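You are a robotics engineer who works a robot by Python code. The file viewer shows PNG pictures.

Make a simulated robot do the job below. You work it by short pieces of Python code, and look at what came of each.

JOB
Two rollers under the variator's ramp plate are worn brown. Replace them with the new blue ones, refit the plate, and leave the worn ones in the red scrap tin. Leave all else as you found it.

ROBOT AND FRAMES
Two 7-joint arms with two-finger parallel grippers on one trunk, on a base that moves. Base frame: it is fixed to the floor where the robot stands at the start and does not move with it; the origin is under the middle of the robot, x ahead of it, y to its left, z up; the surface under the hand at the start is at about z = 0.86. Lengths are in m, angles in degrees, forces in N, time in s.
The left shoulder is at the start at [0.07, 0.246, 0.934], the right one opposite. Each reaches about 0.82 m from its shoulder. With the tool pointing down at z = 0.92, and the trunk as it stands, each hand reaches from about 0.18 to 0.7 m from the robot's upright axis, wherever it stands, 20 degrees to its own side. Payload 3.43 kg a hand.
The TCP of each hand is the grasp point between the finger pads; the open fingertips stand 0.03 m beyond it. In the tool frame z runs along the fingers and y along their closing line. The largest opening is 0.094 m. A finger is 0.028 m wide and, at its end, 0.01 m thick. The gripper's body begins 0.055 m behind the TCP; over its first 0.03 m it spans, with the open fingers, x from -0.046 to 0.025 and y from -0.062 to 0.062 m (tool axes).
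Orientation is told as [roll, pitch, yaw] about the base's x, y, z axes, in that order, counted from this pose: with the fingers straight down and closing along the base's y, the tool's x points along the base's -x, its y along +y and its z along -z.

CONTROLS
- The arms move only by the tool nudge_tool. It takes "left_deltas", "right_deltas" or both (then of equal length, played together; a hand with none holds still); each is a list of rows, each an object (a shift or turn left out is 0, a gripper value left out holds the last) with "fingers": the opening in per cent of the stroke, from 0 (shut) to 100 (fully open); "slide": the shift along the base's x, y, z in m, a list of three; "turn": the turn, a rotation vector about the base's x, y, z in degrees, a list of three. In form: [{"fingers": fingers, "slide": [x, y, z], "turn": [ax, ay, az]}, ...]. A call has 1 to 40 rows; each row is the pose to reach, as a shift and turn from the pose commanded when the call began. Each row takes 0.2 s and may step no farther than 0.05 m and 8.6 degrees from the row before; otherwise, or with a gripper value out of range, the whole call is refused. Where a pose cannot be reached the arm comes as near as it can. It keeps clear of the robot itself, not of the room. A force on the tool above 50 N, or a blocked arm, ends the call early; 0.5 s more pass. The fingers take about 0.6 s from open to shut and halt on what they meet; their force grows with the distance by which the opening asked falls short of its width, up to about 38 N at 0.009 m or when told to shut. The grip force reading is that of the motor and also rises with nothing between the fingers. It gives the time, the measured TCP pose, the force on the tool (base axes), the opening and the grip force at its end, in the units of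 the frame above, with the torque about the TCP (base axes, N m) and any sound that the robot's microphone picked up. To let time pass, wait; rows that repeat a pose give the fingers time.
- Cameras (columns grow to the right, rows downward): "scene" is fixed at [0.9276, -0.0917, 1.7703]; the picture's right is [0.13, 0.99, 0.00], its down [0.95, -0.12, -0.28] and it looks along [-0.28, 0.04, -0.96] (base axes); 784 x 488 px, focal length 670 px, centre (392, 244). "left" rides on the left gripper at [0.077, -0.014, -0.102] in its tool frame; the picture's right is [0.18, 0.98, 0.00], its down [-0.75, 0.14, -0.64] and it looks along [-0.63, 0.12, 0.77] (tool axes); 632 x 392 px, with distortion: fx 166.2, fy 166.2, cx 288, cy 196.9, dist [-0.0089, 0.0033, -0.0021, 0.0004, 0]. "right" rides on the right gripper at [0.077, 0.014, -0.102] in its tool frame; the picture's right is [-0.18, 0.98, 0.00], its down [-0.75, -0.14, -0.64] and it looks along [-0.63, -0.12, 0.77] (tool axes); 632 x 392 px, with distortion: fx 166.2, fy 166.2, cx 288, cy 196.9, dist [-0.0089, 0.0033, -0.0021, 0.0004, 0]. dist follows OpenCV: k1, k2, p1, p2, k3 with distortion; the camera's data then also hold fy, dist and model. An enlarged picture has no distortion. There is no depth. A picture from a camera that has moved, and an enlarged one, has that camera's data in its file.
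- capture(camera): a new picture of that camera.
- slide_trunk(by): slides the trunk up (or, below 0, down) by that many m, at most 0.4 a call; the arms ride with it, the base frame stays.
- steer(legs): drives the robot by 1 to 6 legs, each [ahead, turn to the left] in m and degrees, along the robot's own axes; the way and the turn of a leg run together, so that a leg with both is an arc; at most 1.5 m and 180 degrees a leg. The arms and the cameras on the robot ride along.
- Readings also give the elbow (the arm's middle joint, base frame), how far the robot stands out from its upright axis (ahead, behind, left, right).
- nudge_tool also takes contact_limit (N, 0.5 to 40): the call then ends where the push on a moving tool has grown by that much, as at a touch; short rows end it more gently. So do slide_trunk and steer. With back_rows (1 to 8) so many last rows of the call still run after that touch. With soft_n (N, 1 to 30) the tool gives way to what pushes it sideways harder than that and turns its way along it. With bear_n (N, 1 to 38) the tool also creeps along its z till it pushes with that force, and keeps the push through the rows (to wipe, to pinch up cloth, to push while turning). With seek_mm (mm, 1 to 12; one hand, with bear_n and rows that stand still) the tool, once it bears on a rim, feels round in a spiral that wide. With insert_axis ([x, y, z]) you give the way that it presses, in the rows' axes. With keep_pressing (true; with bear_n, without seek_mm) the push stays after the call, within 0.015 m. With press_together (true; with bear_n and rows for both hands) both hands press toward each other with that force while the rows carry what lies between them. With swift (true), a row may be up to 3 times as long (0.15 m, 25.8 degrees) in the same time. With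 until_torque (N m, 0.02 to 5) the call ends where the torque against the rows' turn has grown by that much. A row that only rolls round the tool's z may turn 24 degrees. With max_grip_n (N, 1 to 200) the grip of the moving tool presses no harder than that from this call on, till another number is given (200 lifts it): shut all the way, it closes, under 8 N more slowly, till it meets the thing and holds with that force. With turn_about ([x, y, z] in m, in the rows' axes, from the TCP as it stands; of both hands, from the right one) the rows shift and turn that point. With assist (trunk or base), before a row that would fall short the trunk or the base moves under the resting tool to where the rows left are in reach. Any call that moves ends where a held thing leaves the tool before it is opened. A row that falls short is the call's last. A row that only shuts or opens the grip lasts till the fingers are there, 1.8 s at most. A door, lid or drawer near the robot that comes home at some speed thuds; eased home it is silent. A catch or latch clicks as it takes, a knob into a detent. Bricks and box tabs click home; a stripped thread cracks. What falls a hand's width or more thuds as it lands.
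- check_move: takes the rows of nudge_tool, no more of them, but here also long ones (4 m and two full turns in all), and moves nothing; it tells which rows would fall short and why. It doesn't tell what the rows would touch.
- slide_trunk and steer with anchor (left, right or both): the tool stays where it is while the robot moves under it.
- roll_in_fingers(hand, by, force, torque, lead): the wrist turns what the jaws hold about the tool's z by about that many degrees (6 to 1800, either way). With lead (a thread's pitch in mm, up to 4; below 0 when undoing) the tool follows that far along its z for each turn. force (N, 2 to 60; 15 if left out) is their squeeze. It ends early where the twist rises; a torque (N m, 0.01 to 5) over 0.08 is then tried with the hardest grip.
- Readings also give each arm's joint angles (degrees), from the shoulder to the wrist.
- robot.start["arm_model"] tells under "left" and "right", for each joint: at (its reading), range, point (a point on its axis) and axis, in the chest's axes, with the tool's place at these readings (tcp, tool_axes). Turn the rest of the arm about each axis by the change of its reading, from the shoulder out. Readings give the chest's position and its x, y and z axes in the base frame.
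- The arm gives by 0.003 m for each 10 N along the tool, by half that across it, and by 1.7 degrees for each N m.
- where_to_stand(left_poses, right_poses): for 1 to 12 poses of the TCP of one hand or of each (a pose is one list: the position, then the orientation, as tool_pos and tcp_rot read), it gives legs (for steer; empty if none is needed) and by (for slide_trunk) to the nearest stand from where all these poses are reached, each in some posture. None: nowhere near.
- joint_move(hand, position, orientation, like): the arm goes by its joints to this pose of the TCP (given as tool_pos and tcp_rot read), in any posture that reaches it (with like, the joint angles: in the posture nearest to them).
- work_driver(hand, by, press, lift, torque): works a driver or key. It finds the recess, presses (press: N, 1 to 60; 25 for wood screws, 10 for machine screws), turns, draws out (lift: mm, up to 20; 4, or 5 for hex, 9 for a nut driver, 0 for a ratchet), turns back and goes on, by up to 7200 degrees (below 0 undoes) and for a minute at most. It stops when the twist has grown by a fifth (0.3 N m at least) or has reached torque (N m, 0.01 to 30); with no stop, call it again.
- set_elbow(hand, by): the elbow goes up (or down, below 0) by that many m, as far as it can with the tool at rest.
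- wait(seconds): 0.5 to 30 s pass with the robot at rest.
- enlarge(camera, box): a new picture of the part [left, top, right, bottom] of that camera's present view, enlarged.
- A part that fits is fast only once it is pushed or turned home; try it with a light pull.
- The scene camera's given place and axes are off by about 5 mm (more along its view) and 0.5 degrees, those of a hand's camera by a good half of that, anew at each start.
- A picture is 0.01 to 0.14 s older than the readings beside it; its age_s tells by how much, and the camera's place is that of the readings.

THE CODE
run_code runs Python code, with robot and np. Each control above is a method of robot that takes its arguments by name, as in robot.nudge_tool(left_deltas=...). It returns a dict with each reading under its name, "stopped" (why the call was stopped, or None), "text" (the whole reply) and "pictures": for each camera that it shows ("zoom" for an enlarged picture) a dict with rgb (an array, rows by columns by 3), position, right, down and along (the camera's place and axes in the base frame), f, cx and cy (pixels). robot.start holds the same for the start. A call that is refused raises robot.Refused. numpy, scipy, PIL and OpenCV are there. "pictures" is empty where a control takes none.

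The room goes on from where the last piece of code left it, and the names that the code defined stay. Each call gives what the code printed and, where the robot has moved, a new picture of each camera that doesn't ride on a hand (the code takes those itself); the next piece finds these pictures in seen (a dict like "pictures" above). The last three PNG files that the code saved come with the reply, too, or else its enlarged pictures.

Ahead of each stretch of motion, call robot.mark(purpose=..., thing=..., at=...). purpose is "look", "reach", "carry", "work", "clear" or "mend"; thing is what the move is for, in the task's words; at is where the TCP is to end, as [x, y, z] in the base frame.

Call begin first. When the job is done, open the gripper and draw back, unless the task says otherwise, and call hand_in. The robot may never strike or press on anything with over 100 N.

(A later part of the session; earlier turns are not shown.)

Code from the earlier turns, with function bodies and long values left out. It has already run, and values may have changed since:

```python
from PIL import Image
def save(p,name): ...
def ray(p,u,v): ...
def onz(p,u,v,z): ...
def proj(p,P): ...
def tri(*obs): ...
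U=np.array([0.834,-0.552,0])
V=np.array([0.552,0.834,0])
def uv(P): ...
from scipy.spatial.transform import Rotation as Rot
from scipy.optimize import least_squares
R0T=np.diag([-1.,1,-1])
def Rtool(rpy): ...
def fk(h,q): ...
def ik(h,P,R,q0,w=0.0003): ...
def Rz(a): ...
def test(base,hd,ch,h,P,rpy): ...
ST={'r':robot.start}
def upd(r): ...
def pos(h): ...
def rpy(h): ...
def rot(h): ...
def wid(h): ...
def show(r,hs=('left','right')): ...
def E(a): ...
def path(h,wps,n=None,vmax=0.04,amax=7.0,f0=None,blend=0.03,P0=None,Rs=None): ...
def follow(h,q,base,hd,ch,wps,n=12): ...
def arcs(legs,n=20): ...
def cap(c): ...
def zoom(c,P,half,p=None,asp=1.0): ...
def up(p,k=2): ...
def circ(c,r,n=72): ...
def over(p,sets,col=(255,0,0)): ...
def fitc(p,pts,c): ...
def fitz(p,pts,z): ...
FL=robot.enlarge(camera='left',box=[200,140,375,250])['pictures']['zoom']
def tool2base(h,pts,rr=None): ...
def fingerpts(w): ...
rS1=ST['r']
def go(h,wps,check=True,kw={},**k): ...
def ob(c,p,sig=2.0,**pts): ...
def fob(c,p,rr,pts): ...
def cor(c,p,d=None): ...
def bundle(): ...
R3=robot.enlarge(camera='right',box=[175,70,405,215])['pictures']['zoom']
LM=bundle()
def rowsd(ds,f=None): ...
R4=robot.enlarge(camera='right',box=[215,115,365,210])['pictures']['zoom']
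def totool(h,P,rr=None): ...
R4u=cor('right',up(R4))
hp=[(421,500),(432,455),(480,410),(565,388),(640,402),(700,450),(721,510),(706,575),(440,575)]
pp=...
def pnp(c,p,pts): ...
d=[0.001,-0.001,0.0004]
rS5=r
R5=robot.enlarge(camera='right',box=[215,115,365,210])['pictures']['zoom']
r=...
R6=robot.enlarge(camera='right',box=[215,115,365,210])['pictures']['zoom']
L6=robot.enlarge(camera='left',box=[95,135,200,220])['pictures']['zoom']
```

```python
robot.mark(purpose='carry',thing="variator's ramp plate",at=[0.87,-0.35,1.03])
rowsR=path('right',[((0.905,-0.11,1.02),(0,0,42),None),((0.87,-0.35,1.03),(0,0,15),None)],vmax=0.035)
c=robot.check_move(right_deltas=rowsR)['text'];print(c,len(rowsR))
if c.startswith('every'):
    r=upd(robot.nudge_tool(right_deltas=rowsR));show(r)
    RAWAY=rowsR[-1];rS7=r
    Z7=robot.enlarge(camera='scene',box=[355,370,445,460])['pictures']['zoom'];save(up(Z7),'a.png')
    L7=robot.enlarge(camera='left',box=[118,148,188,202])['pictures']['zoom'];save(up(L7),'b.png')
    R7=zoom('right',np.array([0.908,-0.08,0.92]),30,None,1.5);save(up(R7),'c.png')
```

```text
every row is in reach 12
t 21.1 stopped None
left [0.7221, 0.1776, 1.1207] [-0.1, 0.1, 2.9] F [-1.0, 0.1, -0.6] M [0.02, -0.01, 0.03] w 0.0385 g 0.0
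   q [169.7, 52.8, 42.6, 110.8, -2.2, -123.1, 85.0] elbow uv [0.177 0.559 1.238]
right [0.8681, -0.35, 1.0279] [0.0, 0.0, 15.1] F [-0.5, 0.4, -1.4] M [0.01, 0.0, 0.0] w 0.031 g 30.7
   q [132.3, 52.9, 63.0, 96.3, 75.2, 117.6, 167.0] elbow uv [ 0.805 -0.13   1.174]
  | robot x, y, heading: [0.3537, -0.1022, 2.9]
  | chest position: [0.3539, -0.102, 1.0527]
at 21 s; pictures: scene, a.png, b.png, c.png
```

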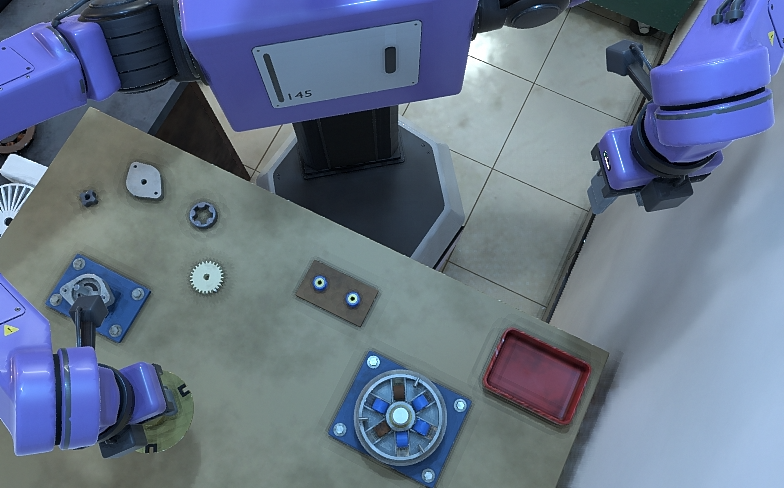

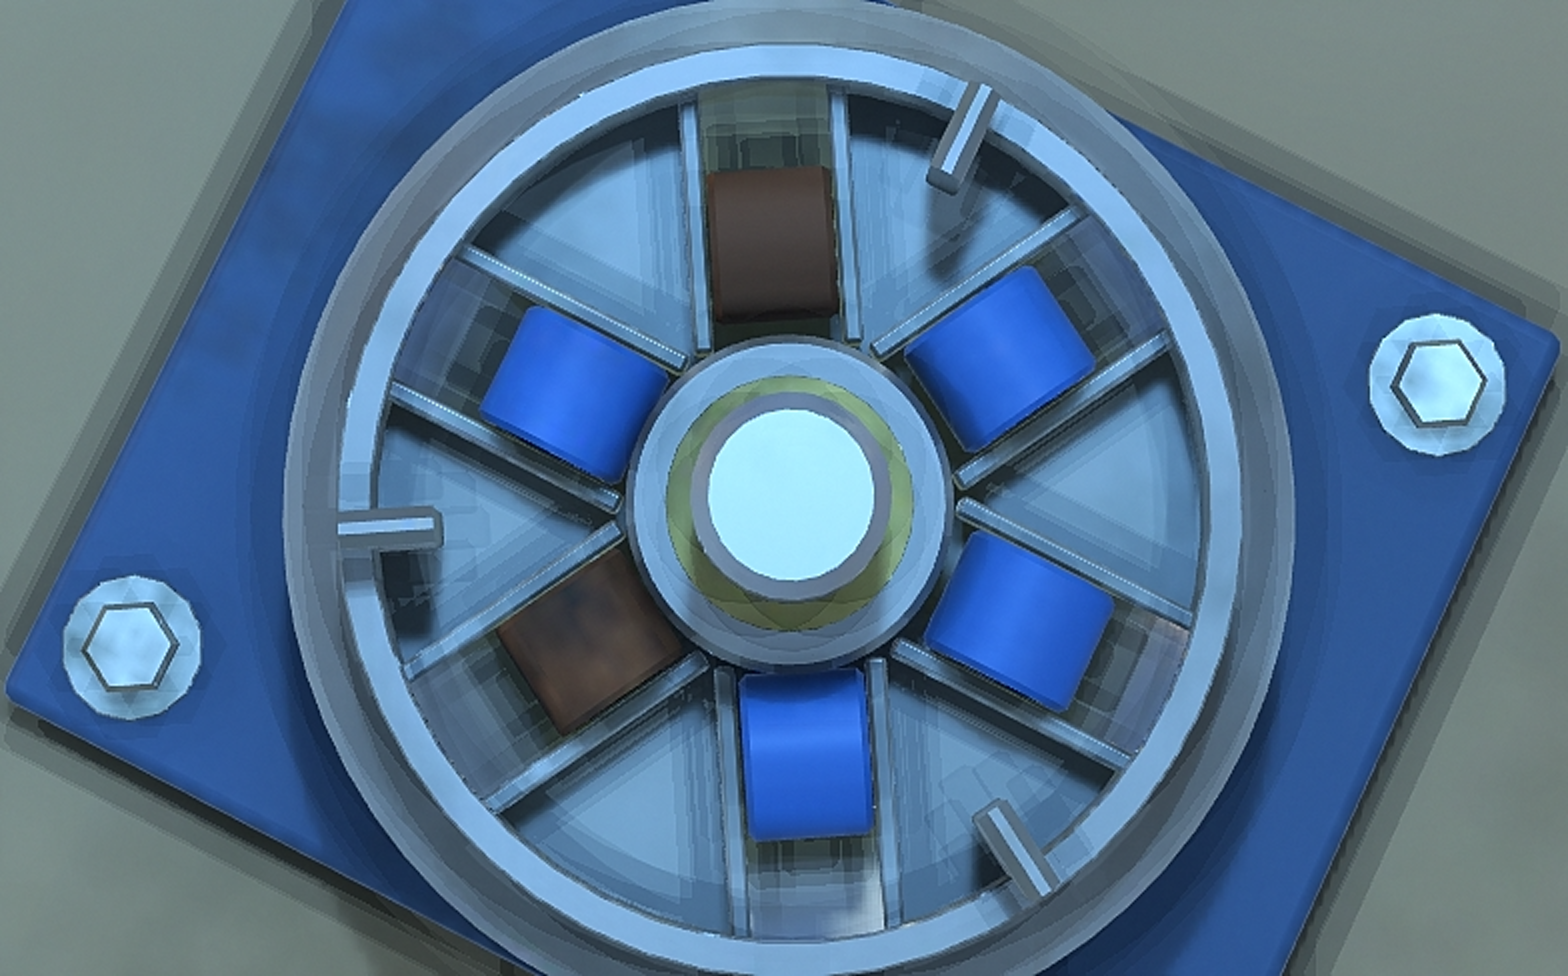

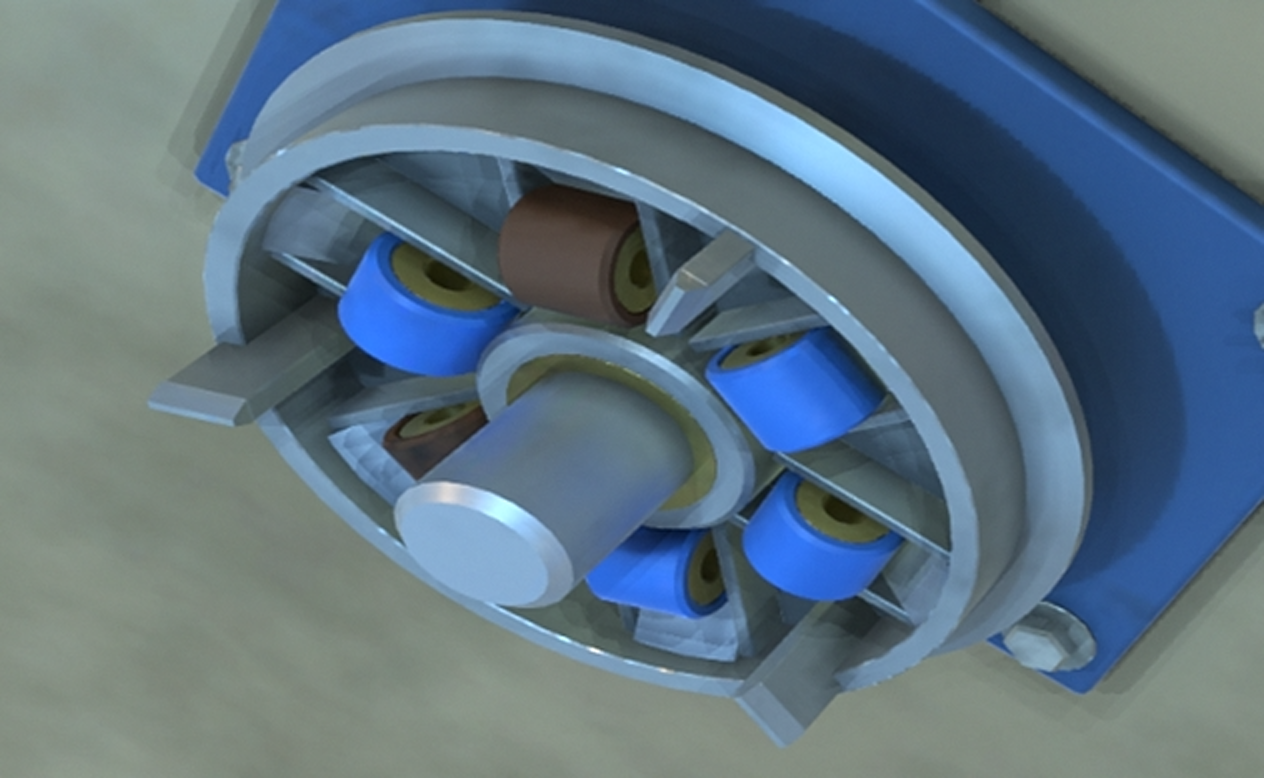

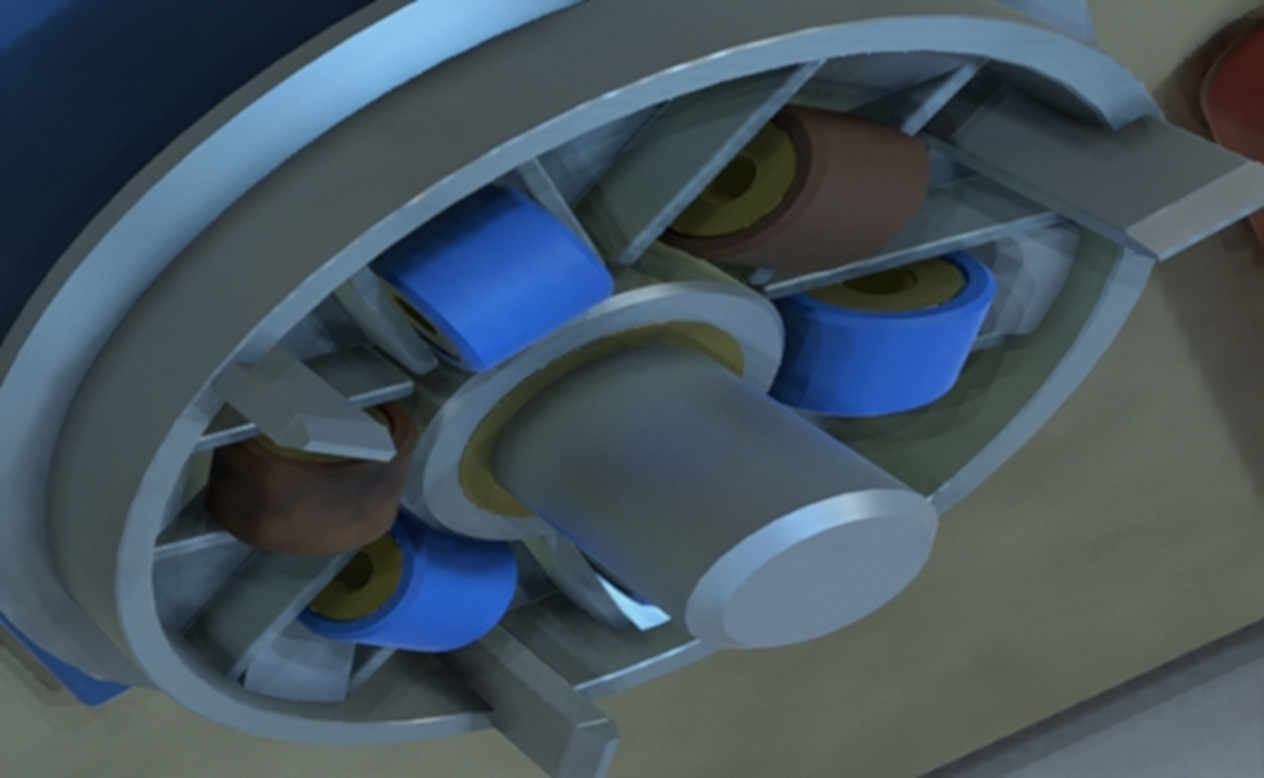

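```python
ob('right',up(R7),3.0,sh=(827,577))
ob('left',up(L7),2.5,sh=(474,553))
ob('scene',up(Z7),sh=(791,495),b3=(130,646),b2=(1439,383))
# wall ends (inner) seen in scene and right
ob('scene',up(Z7),3,w1=(703,350),w2=(876,349),w3=(683,361),w4=(616,503),w5=(616,528))
ob('right',up(R7),4,w1=(626,260),w2=(768,291),w3=(608,262),w4=(428,369),w5=(411,386))
ob('left',up(L7),4,w2=(692,342))
LM=bundle()
C=LM['sh'].copy()
sZ,sL,sR=cor('scene',up(Z7)),cor('left',up(L7)),cor('right',up(R7))
print('boss top R',fitc(sR,[(424,470),(450,412),(540,340),(680,285),(750,287),(782,320),(778,375),(470,533)],C))
print('boss top L',fitc(sL,[(476,385),(490,343),(540,322),(620,335),(700,385),(750,460),(745,505),(700,527)],C))
print('rim in R',fitc(sR,[(153,570),(200,440),(360,272),(540,158),(820,60),(980,58),(1100,115),(260,700),(400,720)],C))
print('rim in L',fitc(sL,[(238,290),(270,205),(400,152),(560,175),(830,330),(930,450),(950,550),(900,640)],C))
for n,pts in dict(boss=[(630,500),(790,342),(948,500),(790,664)],rimin=[(376,500),(790,76),(1209,500),(790,944)]).items(): print(n,fitz(sZ,pts,0.921))
def polar(P): d=P[:2]-C[:2];return np.round([np.linalg.norm(d),np.degrees(np.arctan2(d[1],d[0])),P[2]],4)
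for n in('w1','w2','w3','w4','w5'):print(n,polar(LM[n]))
def inch(P,ang):
    e=np.array([np.cos(np.radians(ang)),np.sin(np.radians(ang)),0]);t=np.array([-e[1],e[0],0]);d=P-C
    return np.array([d@e,d@t,P[2]])
for n,pts,ang in [('A',[(708,172),(831,166),(838,315),(712,322)],175),('B',[(497,628),(617,548),(684,650),(562,737)],-65),('c',[(741,672),(866,668),(875,834),(750,841)],-5)]:
    print(n,[inch(onz(sZ,u,v,0.912),ang) for u,v in pts])
for n,(a,b) in dict(A1=((687,102),(703,350)),A2=((839,96),(853,338)),c1=((722,672),(740,932)),c2=((878,660),(894,924)),B1=((616,528),(412,668)),B2=((703,660),(497,803))).items():
    a=onz(sZ,*a,0.91);b=onz(sZ,*b,0.91);d=b-a;print(n,np.degrees(np.arctan2(d[1],d[0])),polar(a),polar(b))
print('ribs',[polar(onz(sZ,u,v,0.942)) for u,v in[(338,529),(433,524),(985,88),(944,175),(1046,893),(996,815)]])
```

```text
cost 15.757482101979317 max 1.5462453223434711
scene [ 0.0036  0.0031  0.004  -0.0031 -0.0033  0.0076] [0.0033 0.0038 0.0025 0.0042 0.0037 0.0032]
left [ 0.0008 -0.0021  0.0031 -0.0009  0.0036 -0.002 ] [0.0006 0.0007 0.0022 0.0031 0.0031 0.0028]
right [ 0.004  -0.0033 -0.0004 -0.0038 -0.0008 -0.002 ] [0.0005 0.0008 0.0018 0.0037 0.0026 0.0026]
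finger [0.0141 0.0299 0.0012]
b1 [ 0.8333 -0.1051  0.8733] [0.001  0.0006 0.0021]
b2 [ 0.9037 -0.0001  0.8711] [0.001  0.0008 0.002 ]
b3 [ 0.9129 -0.1587  0.8738] [0.0012 0.0007 0.0023]
b4 [ 0.9836 -0.0542  0.8718] [0.0012 0.0009 0.0025]
bolt [ 0.6984 -0.4119  0.8703] [0.0018 0.0012 0.0025]
cover [ 0.5365 -0.3972  0.8723] [0.0017 0.0012 0.0028]
gA1 [ 0.8998 -0.1143  0.929 ] [0.0011 0.0006 0.0021]
gA2 [ 0.9116 -0.1152  0.9297] [0.0011 0.0006 0.002 ]
gB1 [ 0.8755 -0.0647  0.9282] [0.001  0.0007 0.0021]
gB2 [ 0.8819 -0.0552  0.9306] [0.001  0.0007 0.0022]
gC1 [ 0.9426 -0.0695  0.9285] [0.0011 0.0007 0.0019]
gC2 [ 0.9375 -0.0587  0.9278] [0.0011 0.0007 0.0019]
gear [ 0.6866 -0.318   0.8679] [0.0016 0.001  0.0024]
r1 [ 0.719  -0.1633  0.8798] [0.0011 0.0006 0.0021]
r2 [ 0.7469 -0.1218  0.8797] [0.001  0.0006 0.0021]
sh [ 0.9083 -0.0795  0.9495] [0.001  0.0006 0.0018]
w1 [ 0.8902 -0.087   0.9147] [0.001  0.0007 0.002 ]
w2 [ 0.8927 -0.0674  0.9143] [0.001  0.0007 0.0019]
w3 [ 0.8908 -0.0893  0.9151] [0.0011 0.0007 0.002 ]
w4 [ 0.9057 -0.0991  0.9146] [0.0011 0.0007 0.002 ]
w5 [ 0.9083 -0.0994  0.9146] [0.0011 0.0007 0.002 ]
boss top R (array([0.919 , 0.0177]), np.float64(0.0004579056166933819))
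boss top L (array([0.9184, 0.0184]), np.float64(0.0012890843509061368))
rim in R (array([0.921 , 0.0466]), np.float64(0.0009503184783880014))
rim in L (array([0.9204, 0.0466]), np.float64(0.0013100887971324929))
boss (array([ 0.9082, -0.0796,  0.0177]), np.float64(0.00017243140851315106))
rimin (array([ 0.9084, -0.0793,  0.0471]), np.float64(0.00021815804223754287))
w1 [   0.0196 -157.4656    0.9147]
w2 [  0.0197 142.1541   0.9143]
w3 [   0.02   -150.6651    0.9151]
w4 [  0.0198 -97.3742   0.9146]
w5 [  0.0199 -89.7835   0.9146]
A [array([0.0375, 0.0075, 0.912 ]), array([ 0.0375, -0.0067,  0.912 ]), array([ 0.0207, -0.0066,  0.912 ]), array([0.0206, 0.0079, 0.912 ])]
B [array([ 0.0353, -0.0065,  0.912 ]), array([ 0.0191, -0.0066,  0.912 ]), array([0.0187, 0.007 , 0.912 ]), array([0.0354, 0.0075, 0.912 ])]
c [array([ 0.0181, -0.0064,  0.912 ]), array([0.0183, 0.0077, 0.912 ]), array([0.0363, 0.0078, 0.912 ]), array([ 0.0364, -0.0063,  0.912 ])]
A1 -3.9459679879784155 [   0.0466 -173.1868    0.91  ] [   0.0198 -157.879     0.91  ]
A2 -4.661919399884702 [  0.0462 164.9592   0.91  ] [  0.0199 150.6492   0.91  ]
c1 -3.6629147343706365 [  0.0199 -30.5109   0.91  ] [  0.0468 -14.7408   0.91  ]
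c2 -4.51234523679356 [ 0.0198 22.586   0.91  ] [0.0471 6.5132 0.91  ]
B1 -64.07979961625381 [  0.0199 -90.326    0.91  ] [  0.0465 -75.0235   0.91  ]
B2 -63.957076927412466 [  0.0197 -37.7774   0.91  ] [  0.0465 -53.1729   0.91  ]
ribs [array([  0.0499, -93.7902,   0.942 ]), array([  0.0394, -93.5198,   0.942 ]), array([  0.0492, 146.0789,   0.942 ]), array([  0.0386, 146.0519,   0.942 ]), array([ 0.0498, 25.6657,  0.942 ]), array([ 0.0401, 25.678 ,  0.942 ])]
at 21 s; pictures: none, as the robot has not moved
```

```python
def chf(ang):
    e=np.array([np.cos(np.radians(ang)),np.sin(np.radians(ang)),0]);return e,np.array([-e[1],e[0],0])
def onface(p,u,v,ang,t0):
    e,t=chf(ang);o,d=ray(p,u,v);s=(t0-(o-C)@t)/(d@t);return inch(o+s*d,ang)
print('R: A hole',onface(sR,735,178,175.9,0.007))
print('R: -4 hole',onface(sR,355,572,-4.1,-0.007))
print('R: 116 hole',onface(sR,888,282,115.9,0.007))
print('L: -124 hole',onface(sL,441,276,-124.1,-0.007))
print('L: 56 hole',onface(sL,843,513,55.9,0.007))
print('L: A hole',onface(sL,641,270,175.9,-0.007))
print('L: -4 hole',onface(sL,709,567,-4.1,0.007))
print('R wall A',[onface(sR,u,v,175.9,0.0088) for u,v in[(626,258),(720,158),(812,64)]])
print('R wall 116',[onface(sR,u,v,115.9,0.0088) for u,v in[(770,290),(900,255),(1055,217)]])
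print('L wall -124',[onface(sL,u,v,-124.1,-0.0088) for u,v in[(312,183),(420,243),(510,300)]])
print('L wall 56',[onface(sL,u,v,55.9,0.0088) for u,v in[(778,458),(860,505),(948,555)]])
print('ramp top R -4',onface(sR,250,695,-4.1,-0.008),onface(sR,346,700,-4.1,0.008))
print('ramp top L -4',onface(sL,735,659,-4.1,0.008),onface(sL,636,640,-4.1,-0.008))
print('rib top', tri((sL,150,404),(sZ,338,529)),tri((sL,240,406),(sZ,433,524)),tri((sR,390,457),(sZ,433,524)))
def rollerpts(ang,r=0.0272,z=0.9155,R=0.009,t0=0,n=36):
    e,t=chf(ang);a=np.linspace(0,2*np.pi,n,endpoint=False)
    return np.array([[C[0],C[1],0]+e*(r+R*np.cos(x))+t*(t0+s*0.007)+[0,0,z+R*np.sin(x)] for x in a for s in(-1,1)])
CH=[-4.1,55.9,115.9,175.9,-124.1,-64.1]
Ra=robot.enlarge(camera='right',box=[437,158,497,208])['pictures']['zoom']
for p,n in((sR,'a.png'),(sL,'b.png')):
    Image.fromarray(over(p,[rollerpts(a) for a in CH])).save(n)
```

```text
R: A hole [0.0284 0.007  0.916 ]
R: -4 hole [ 0.0276 -0.007   0.9159]
R: 116 hole [0.0275 0.007  0.9167]
L: -124 hole [ 0.0264 -0.007   0.9168]
L: 56 hole [0.0303 0.007  0.9164]
L: A hole [ 0.0276 -0.007   0.9149]
L: -4 hole [0.0286 0.007  0.9149]
R wall A [array([0.0172, 0.0088, 0.9146]), array([0.0298, 0.0088, 0.9145]), array([0.0411, 0.0088, 0.9147])]
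R wall 116 [array([0.0171, 0.0088, 0.915 ]), array([0.0295, 0.0088, 0.9149]), array([0.0435, 0.0088, 0.9152])]
L wall -124 [array([ 0.0441, -0.0088,  0.9158]), array([ 0.0307, -0.0088,  0.9151]), array([ 0.0185, -0.0088,  0.9156])]
L wall 56 [array([0.0192, 0.0088, 0.9152]), array([0.0314, 0.0088, 0.9149]), array([0.0449, 0.0088, 0.9144])]
ramp top R -4 [ 0.047 -0.008  0.918] [0.0473 0.008  0.9159]
ramp top L -4 [0.0478 0.008  0.9152] [ 0.0502 -0.008   0.9135]
rib top (array([ 0.9053, -0.1291,  0.9348]), [0.0007, 0.0007]) (array([ 0.9056, -0.1192,  0.9319]), [0.0001, 0.0001]) (array([ 0.906 , -0.1193,  0.9352]), [0.0004, 0.0004])
at 21 s; pictures: a.png, b.png
```

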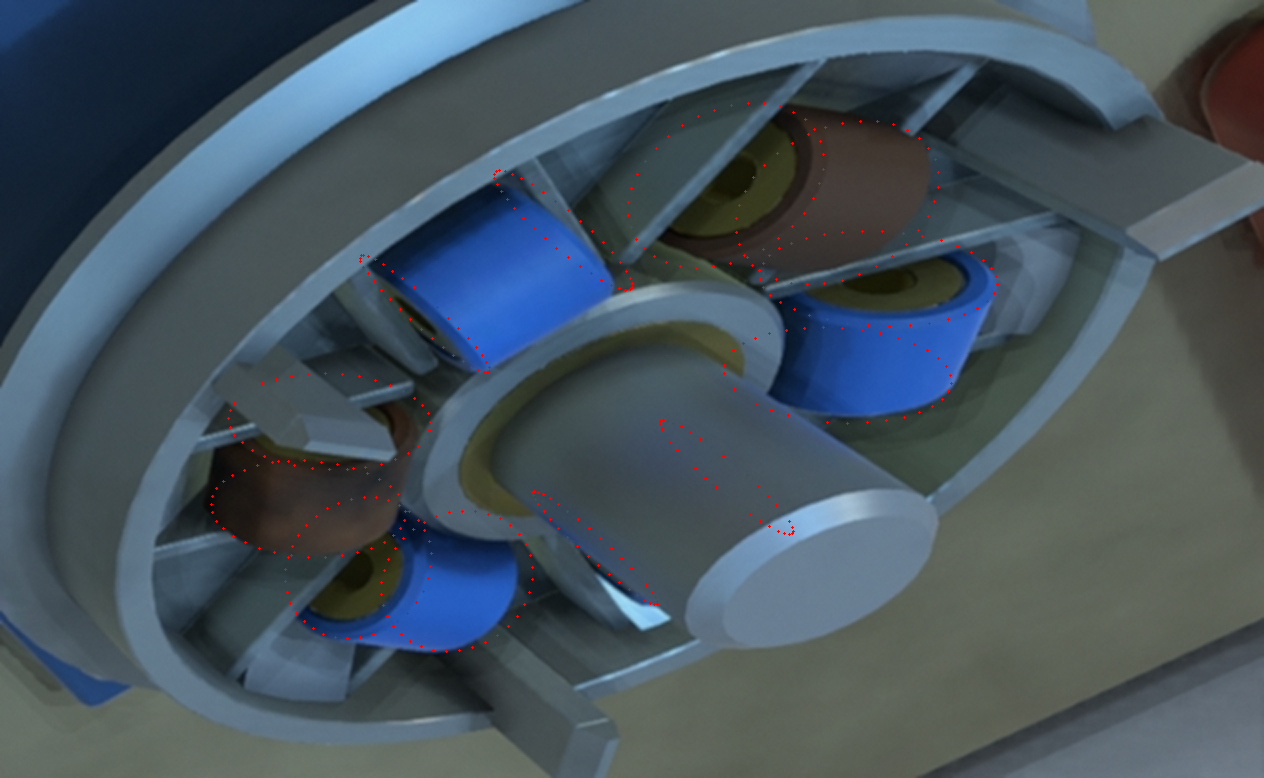

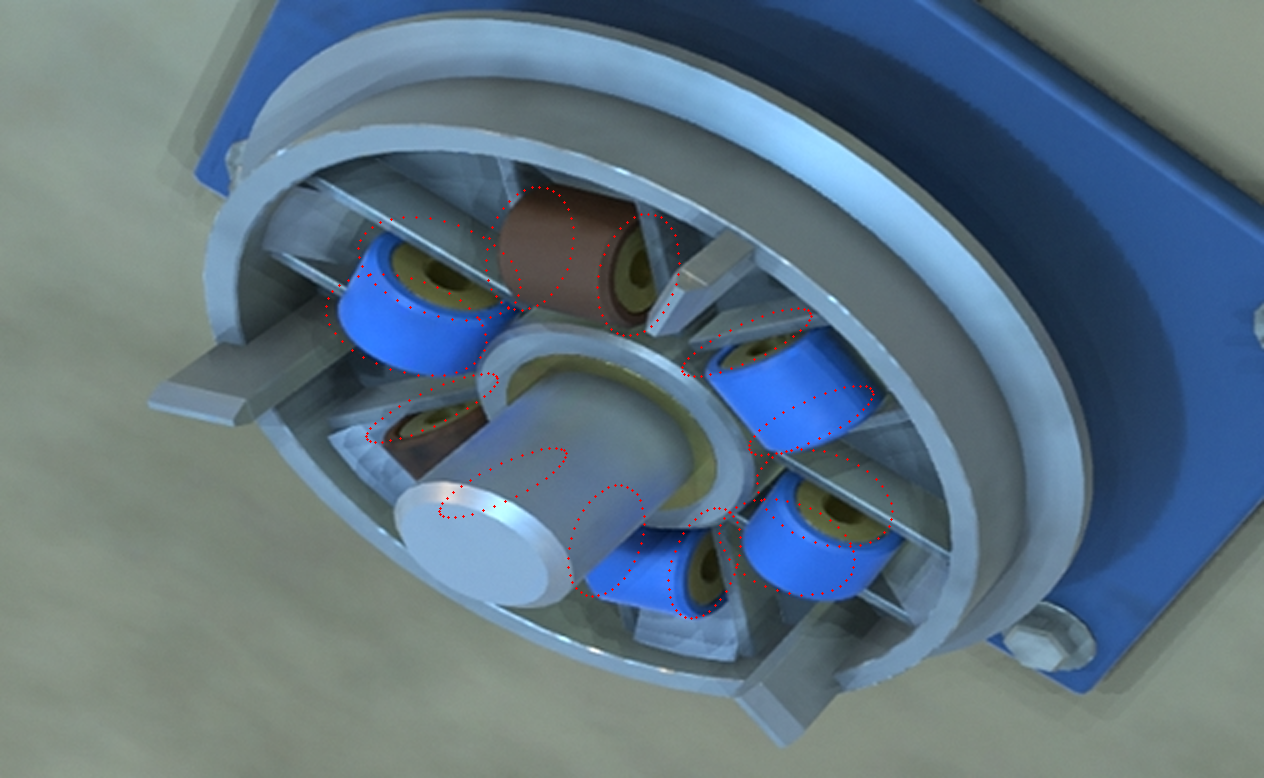

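```python
def ontoolx(h,p,u,v,rr,x0=0.014):
    o,d=ray(p,u,v);R=Rtool(rr[h+'_tcp_rot']);o=R.T@(o-np.array(rr[h+'_tool_pos']));d=R.T@d
    return o+d*(x0-o[0])/d[0]
fl=cor('left',up(FL));w=rS1['left_width']
for pts in([(806,158),(835,160),(865,166),(885,190),(905,245),(917,295),(935,308),(972,318),(1010,440),(1050,540),(1095,655),(815,288),(805,305)],[(472,99),(440,90),(405,88),(380,105),(360,150),(345,205),(292,210),(250,320),(215,385),(150,540),(450,224),(470,245)]):
    print([(round(1000*(abs(P[1])-w/2),1),round(1000*P[2],1)) for P in [ontoolx('left',fl,u,v,rS1) for u,v in pts]])
fr=cor('right',up(R5));w=rS5['right_width']
for pts in([(707,333),(740,324),(780,323),(805,335),(825,380),(838,460),(885,462),(915,580),(975,775)],[(398,390),(365,389),(335,395),(305,420),(285,470),(270,540),(212,565),(128,775)]):
    print([(round(1000*(abs(P[1])-w/2),1),round(1000*P[2],1)) for P in [ontoolx('right',fr,u,v,rS5) for u,v in pts]])
F7=robot.enlarge(camera='left',box=[232,145,350,215])['pictures']['zoom'];save(up(F7),'a.png')
Z7b=robot.enlarge(camera='scene',box=[340,370,420,445])['pictures']['zoom'];save(up(Z7b),'b.png')
```

```text
[(np.float64(1.2), np.float64(30.2)), (np.float64(4.9), np.float64(31.1)), (np.float64(8.8), np.float64(30.9)), (np.float64(10.4), np.float64(25.5)), (np.float64(10.7), np.float64(13.4)), (np.float64(10.2), np.float64(3.5)), (np.float64(11.8), np.float64(1.6)), (np.float64(15.7), np.float64(0.8)), (np.float64(15.0), np.float64(-18.4)), (np.float64(15.3), np.float64(-30.8)), (np.float64(15.5), np.float64(-42.7)), (np.float64(-1.2), np.float64(1.7)), (np.float64(-2.6), np.float64(-1.7))]
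[(np.float64(1.2), np.float64(30.4)), (np.float64(5.1), np.float64(31.2)), (np.float64(9.0), np.float64(30.2)), (np.float64(11.1), np.float64(25.0)), (np.float64(11.4), np.float64(14.2)), (np.float64(10.9), np.float64(3.0)), (np.float64(15.5), np.float64(0.6)), (np.float64(15.0), np.float64(-17.4)), (np.float64(15.6), np.float64(-26.3)), (np.float64(15.4), np.float64(-43.1)), (np.float64(0.4), np.float64(2.6)), (np.float64(-1.9), np.float64(-0.5))]
[(np.float64(1.2), np.float64(33.2)), (np.float64(4.8), np.float64(34.0)), (np.float64(9.0), np.float64(32.6)), (np.float64(11.2), np.float64(29.0)), (np.float64(12.2), np.float64(19.0)), (np.float64(11.6), np.float64(4.3)), (np.float64(15.6), np.float64(2.8)), (np.float64(15.3), np.float64(-14.6)), (np.float64(15.6), np.float64(-36.5))]
[(np.float64(1.7), np.float64(32.0)), (np.float64(5.7), np.float64(33.6)), (np.float64(9.1), np.float64(33.4)), (np.float64(11.7), np.float64(28.7)), (np.float64(11.9), np.float64(18.6)), (np.float64(10.9), np.float64(5.8)), (np.float64(16.0), np.float64(3.1)), (np.float64(16.2), np.float64(-24.9))]
at 21 s; pictures: a.png, b.png
```

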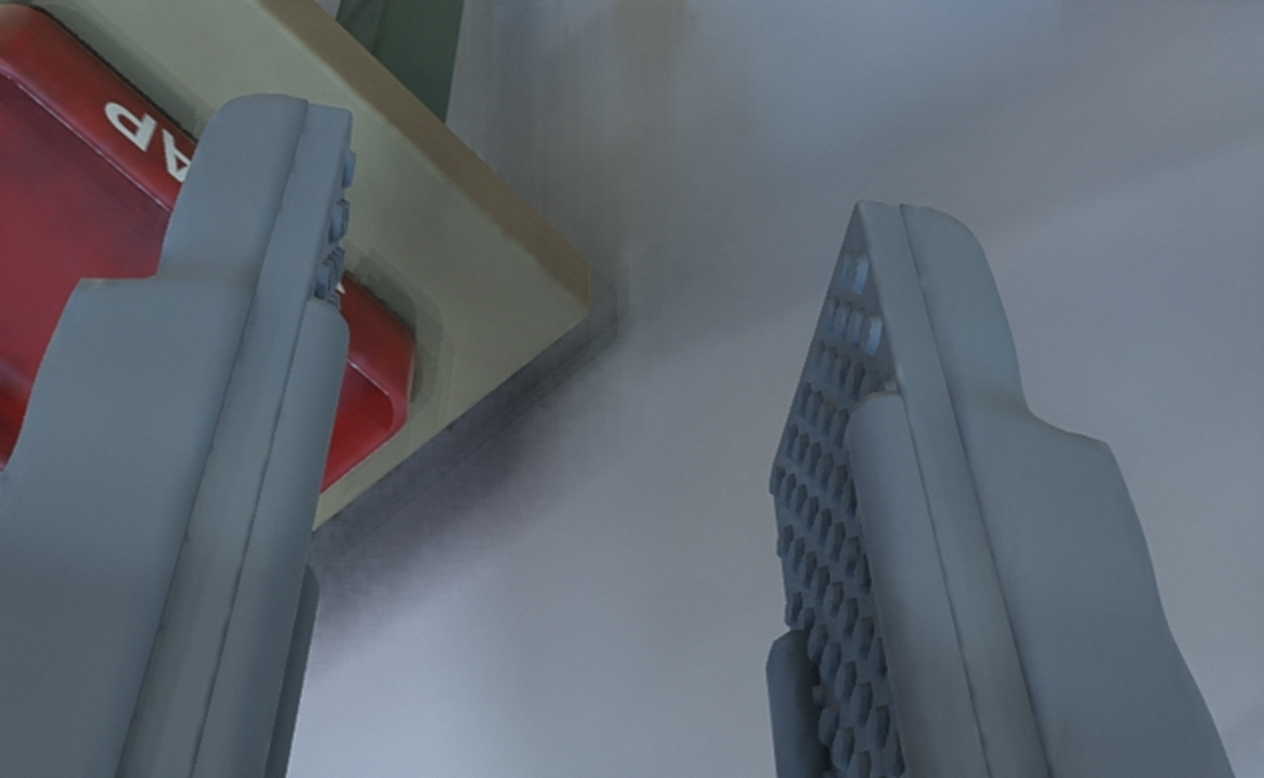

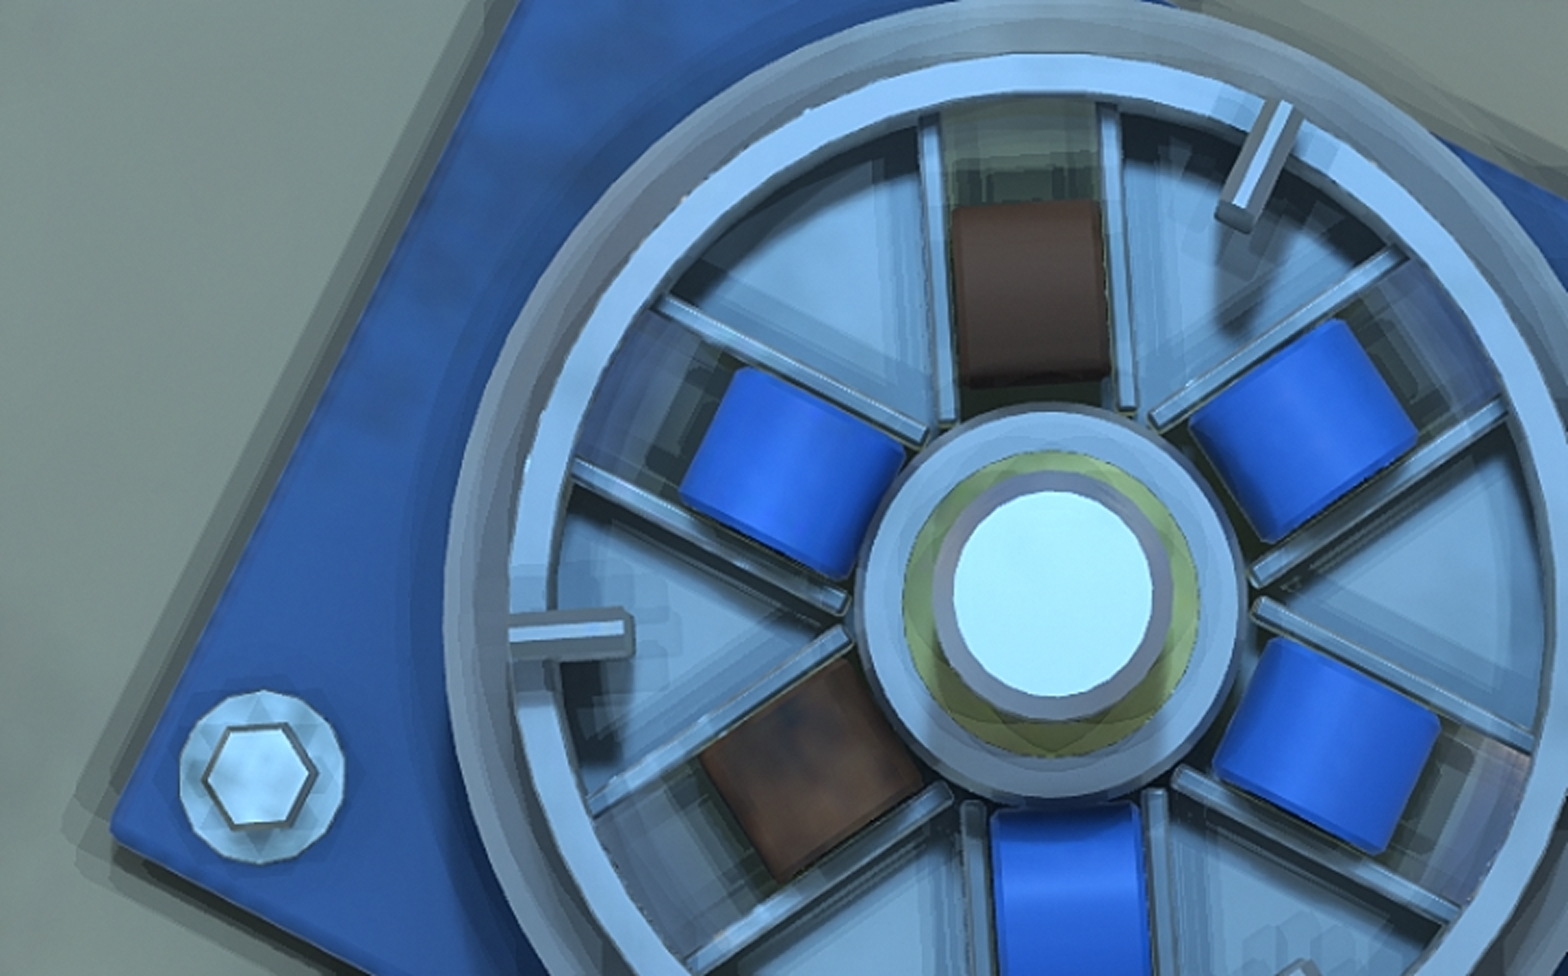

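```python
sZb=cor('scene',up(Z7b))
print('ribA',[inch(onz(sZb,u,v,0.932),175.9) for u,v in[(1216,212),(1253,228),(1268,102)]])
print('ribB',[inch(onz(sZb,u,v,0.932),-64.1) for u,v in[(634,655),(634,618),(512,661)]])
print('A faces',[inch(onz(sZb,u,v,0.92),175.9) for u,v in[(1100,215),(1110,360),(951,220),(957,370)]])
print('B faces',[inch(onz(sZb,u,v,0.92),-64.1) for u,v in[(710,750),(835,665),(790,875),(915,790)]])
ZH=np.array([0,0,1.])
def frame(xh,tilt):
    """xh: heading of the camera side; tilt>0: camera side up"""
    e,_=chf(xh);l=np.radians(tilt)
    z=-np.cos(l)*ZH+np.sin(l)*e;x=np.cos(l)*e+np.sin(l)*ZH
    return np.c_[x,np.cross(z,x),z]
def torot(R): return Rot.from_matrix(R@R0T)
def eul(R): return torot(R).as_euler('xyz',degrees=True)
def chpose(ang,ec=0.024,zc=0.917,t0=0.0,lean=15):
    e,t=chf(ang);R=frame(ang,lean);K=np.array([C[0],C[1],zc])+e*ec+t*t0
    return K-R@np.array([-0.014,0,0.03]),eul(R)
A_,B_=175.9,-64.1
def rr(p): return (tuple(np.round(p[0],3)),tuple(np.round(p[1],1)))
def standpose(P,xh,tilt,tp):
    R=frame(xh,tilt);return np.array(P)-R@np.array(tp),eul(R)
BASE=(0.3537,-0.102);HD=2.9
TIN=0.672*U+0.548*V
seq=[chpose(A_,zc=0.95),chpose(A_),chpose(A_,zc=0.98),(TIN+[0,0,0.98],(0,0,-4)),(TIN+[0,0,0.90],(0,0,-4)),(TIN+[0,0,1.0],(0,0,30)),
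 chpose(B_,zc=0.98),chpose(B_),chpose(B_,zc=0.98),(TIN+[0,0,0.98],(0,0,60)),(TIN+[0,0,0.90],(0,0,60)),(TIN+[0,0,1.0],(0,0,40))]
h=-75
seq+=[standpose([0.747,-0.122,0.875],h+180,30,[0,0,.03]),standpose([0.747,-0.122,0.877],h+180,-45,[0,0,.03]),standpose([0.747,-0.122,0.875],h+270,15,[0,0,.03]),chpose(A_),
 standpose([0.719,-0.163,0.875],h+180,30,[0,0,.03]),standpose([0.719,-0.163,0.877],h+180,-45,[0,0,.03]),standpose([0.719,-0.163,0.875],h+270,15,[0,0,.03]),chpose(B_)]
def follow(h,q,wps,n=10,ch=1.0527):
    B=np.array([*BASE,ch]);q=np.array(q,float)
    for P,a in wps:
        Pl=Rz(-HD)@(np.array(P)-B);Rl=Rz(-HD)@Rtool(a);p,r,_=fk(h,q)
        rv=Rot.from_matrix(Rl@r.T).as_rotvec();mv=-9
        for t in np.arange(1,n+1)/n:
            q,e,er,pts=ik(h,p+(Pl-p)*t,Rot.from_rotvec(rv*t).as_matrix()@r,q,w=0.001)
            mv=max(mv,uv(Rz(HD)@pts[3]+B)[1])
        print(np.round(P,3),np.round(a),'q',q.round(0),round(e,4),round(er,1),'el',uv(Rz(HD)@pts[3]+B).round(2),'maxv',round(mv,3))
    return q
follow('left',ST['r']['left_joint angles'],seq)
```

```text
ribA [array([ 0.0341, -0.0176,  0.932 ]), array([ 0.0324, -0.021 ,  0.932 ]), array([ 0.0439, -0.0232,  0.932 ])]
ribB [array([ 0.035 , -0.0173,  0.932 ]), array([ 0.0332, -0.02  ,  0.932 ]), array([ 0.0447, -0.0231,  0.932 ])]
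A faces [array([ 0.0353, -0.007 ,  0.92  ]), array([ 0.0218, -0.007 ,  0.92  ]), array([0.0358, 0.0072, 0.92  ]), array([0.0218, 0.0075, 0.92  ])]
B faces [array([ 0.034 , -0.0066,  0.92  ]), array([ 0.0201, -0.0065,  0.92  ]), array([0.034 , 0.0069, 0.92  ]), array([0.0201, 0.007 , 0.92  ])]
[ 0.879 -0.077  0.983] [ 0. 15. -4.] q [ 122.   -1.   55.   58.    3. -115.   76.] 0.0001 0.0 el [0.48 0.48 1.19] maxv 0.559
[ 0.879 -0.077  0.95 ] [ 0. 15. -4.] q [ 119.   -1.   54.   60.   -1. -110.   74.] 0.0 0.0 el [0.49 0.48 1.18] maxv 0.481
[ 0.879 -0.077  1.013] [ 0. 15. -4.] q [ 124.   -2.   55.   54.    8. -121.   79.] 0.0 0.0 el [0.48 0.47 1.2 ] maxv 0.48
[0.863 0.086 0.98 ] [ 0  0 -4] q [135.  32.  51.  94. -25. -94.  66.] 0.0 0.0 el [0.34 0.57 1.22] maxv 0.574
[0.863 0.086 0.9  ] [ 0  0 -4] q [127.  32.  49.  97. -36. -83.  65.] 0.0 0.0 el [0.35 0.59 1.19] maxv 0.588
[0.863 0.086 1.   ] [ 0  0 30] q [141.  27.  44.  92. -18. -91.  95.] 0.0 0.0 el [0.34 0.55 1.25] maxv 0.585
[ 0.921 -0.106  1.013] [  0.  15. 116.] q [139.  -5.  37.  68.   8. -74. 168.] 0.0 0.0 el [0.45 0.44 1.25] maxv 0.541
[ 0.921 -0.106  0.95 ] [  0.  15. 116.] q [135.  -6.  34.  73.   4. -63. 164.] 0.0 0.0 el [0.47 0.44 1.24] maxv 0.443
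[ 0.921 -0.106  1.013] [  0.  15. 116.] q [139.  -5.  37.  68.   8. -74. 168.] 0.0 0.0 el [0.45 0.44 1.25] maxv 0.443
[0.863 0.086 0.98 ] [ 0  0 60] q [145.  22.  36.  94. -15. -83. 118.] 0.0 0.0 el [0.35 0.53 1.26] maxv 0.531
[0.863 0.086 0.9  ] [ 0  0 60] q [138.  22.  33.  97. -24. -70. 116.] 0.0 0.0 el [0.37 0.54 1.24] maxv 0.545
[0.863 0.086 1.   ] [ 0  0 40] q [143.  25.  41.  92. -16. -89. 102.] 0.0 0.0 el [0.34 0.54 1.26] maxv 0.545
[ 0.751 -0.136  0.901] [  0.  30. -75.] q [ 116.  -12.   67.   78.  -13. -125.   44.] 0.0 0.0 el [0.52 0.43 1.16] maxv 0.54
[ 0.742 -0.102  0.898] [  0. -45. -75.] q [ 86.  48.  90. 130. -85. -52.  20.] 0.0 0.0 el [0.32 0.63 1.04] maxv 0.634
[ 0.754 -0.12   0.904] [ 0. 15. 15.] q [112.  13.  72.  95. -26. -93. 112.] 0.0 0.0 el [0.46 0.54 1.15] maxv 0.631
[ 0.879 -0.077  0.95 ] [ 0. 15. -4.] q [ 108.    5.   74.   60.  -15. -121.   88.] 0.0 0.0 el [0.49 0.51 1.14] maxv 0.539
[ 0.723 -0.177  0.901] [  0.  30. -75.] q [ 104.  -15.   79.   74.  -13. -142.   64.] 0.0 0.0 el [0.54 0.42 1.11] maxv 0.505
[ 0.714 -0.143  0.898] [  0. -45. -75.] q [ 50.  32. 120. 132. -94. -84.  32.] 0.0 0.0 el [0.35 0.58 0.9 ] maxv 0.579
[ 0.726 -0.161  0.904] [ 0. 15. 15.] q [  91.    9.   94.   94.  -37. -113.  135.] 0.0 0.0 el [0.49 0.54 1.06] maxv 0.579
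[ 0.921 -0.106  0.95 ] [  0.  15. 116.] q [130.  -0.  43.  73.  -9. -66. 172.] 0.0 0.0 el [0.46 0.47 1.22] maxv 0.558
at 21 s; pictures: none, as the robot has not moved
```

```python
Pg,ag=chpose(B_,t0=0.001);Ph,ah=chpose(B_,zc=0.943,t0=0.001)
robot.mark(purpose='reach',thing='worn roller',at=[float(x) for x in Pg])
follow('left',ST['r']['left_joint angles'],[(Ph+[-0.008,0.012,0.06],(0,14,108)),(Ph,ah)])
r=go('left',[(Ph+[-0.008,0.012,0.06],(0,14,108),17),(Ph,ah,17)],blend=0.05,amax=7.5)
if r:
    rS8=r
    pl8=cap('left');L8=robot.enlarge(camera='left',box=[225,105,345,200])['pictures']['zoom'];save(up(L8),'a.png')
    R8=zoom('right',np.array([0.912,-0.09,0.93]),28,None,1.5);save(up(R8),'b.png')
    L8w=robot.enlarge(camera='left',box=[175,40,405,215])['pictures']['zoom'];save(up(L8w),'c.png')
```

```text
[ 0.914 -0.094  1.036] [  0  14 108] q [141.  -4.  35.  67.  13. -80. 160.] 0.0 0.0 el [0.45 0.44 1.26] maxv 0.552
[ 0.922 -0.106  0.976] [  0.  15. 116.] q [138.  -8.  32.  71.  11. -67. 163.] 0.0 0.0 el [0.46 0.43 1.25] maxv 0.437
t 26.2 stopped None
left [0.9228, -0.1066, 0.9769] [0.0, 14.7, 116.0] F [1.2, -0.4, 0.3] M [-0.01, 0.03, -0.04] w 0.017 g 0.1
   q [137.4, -6.6, 33.9, 71.1, 8.2, -67.6, 164.2] elbow uv [0.461 0.435 1.246]
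  | robot x, y, heading: [0.3537, -0.1021, 2.9]
  | chest position: [0.3539, -0.102, 1.053]
at 26 s; pictures: scene, a.png, b.png, c.png
```

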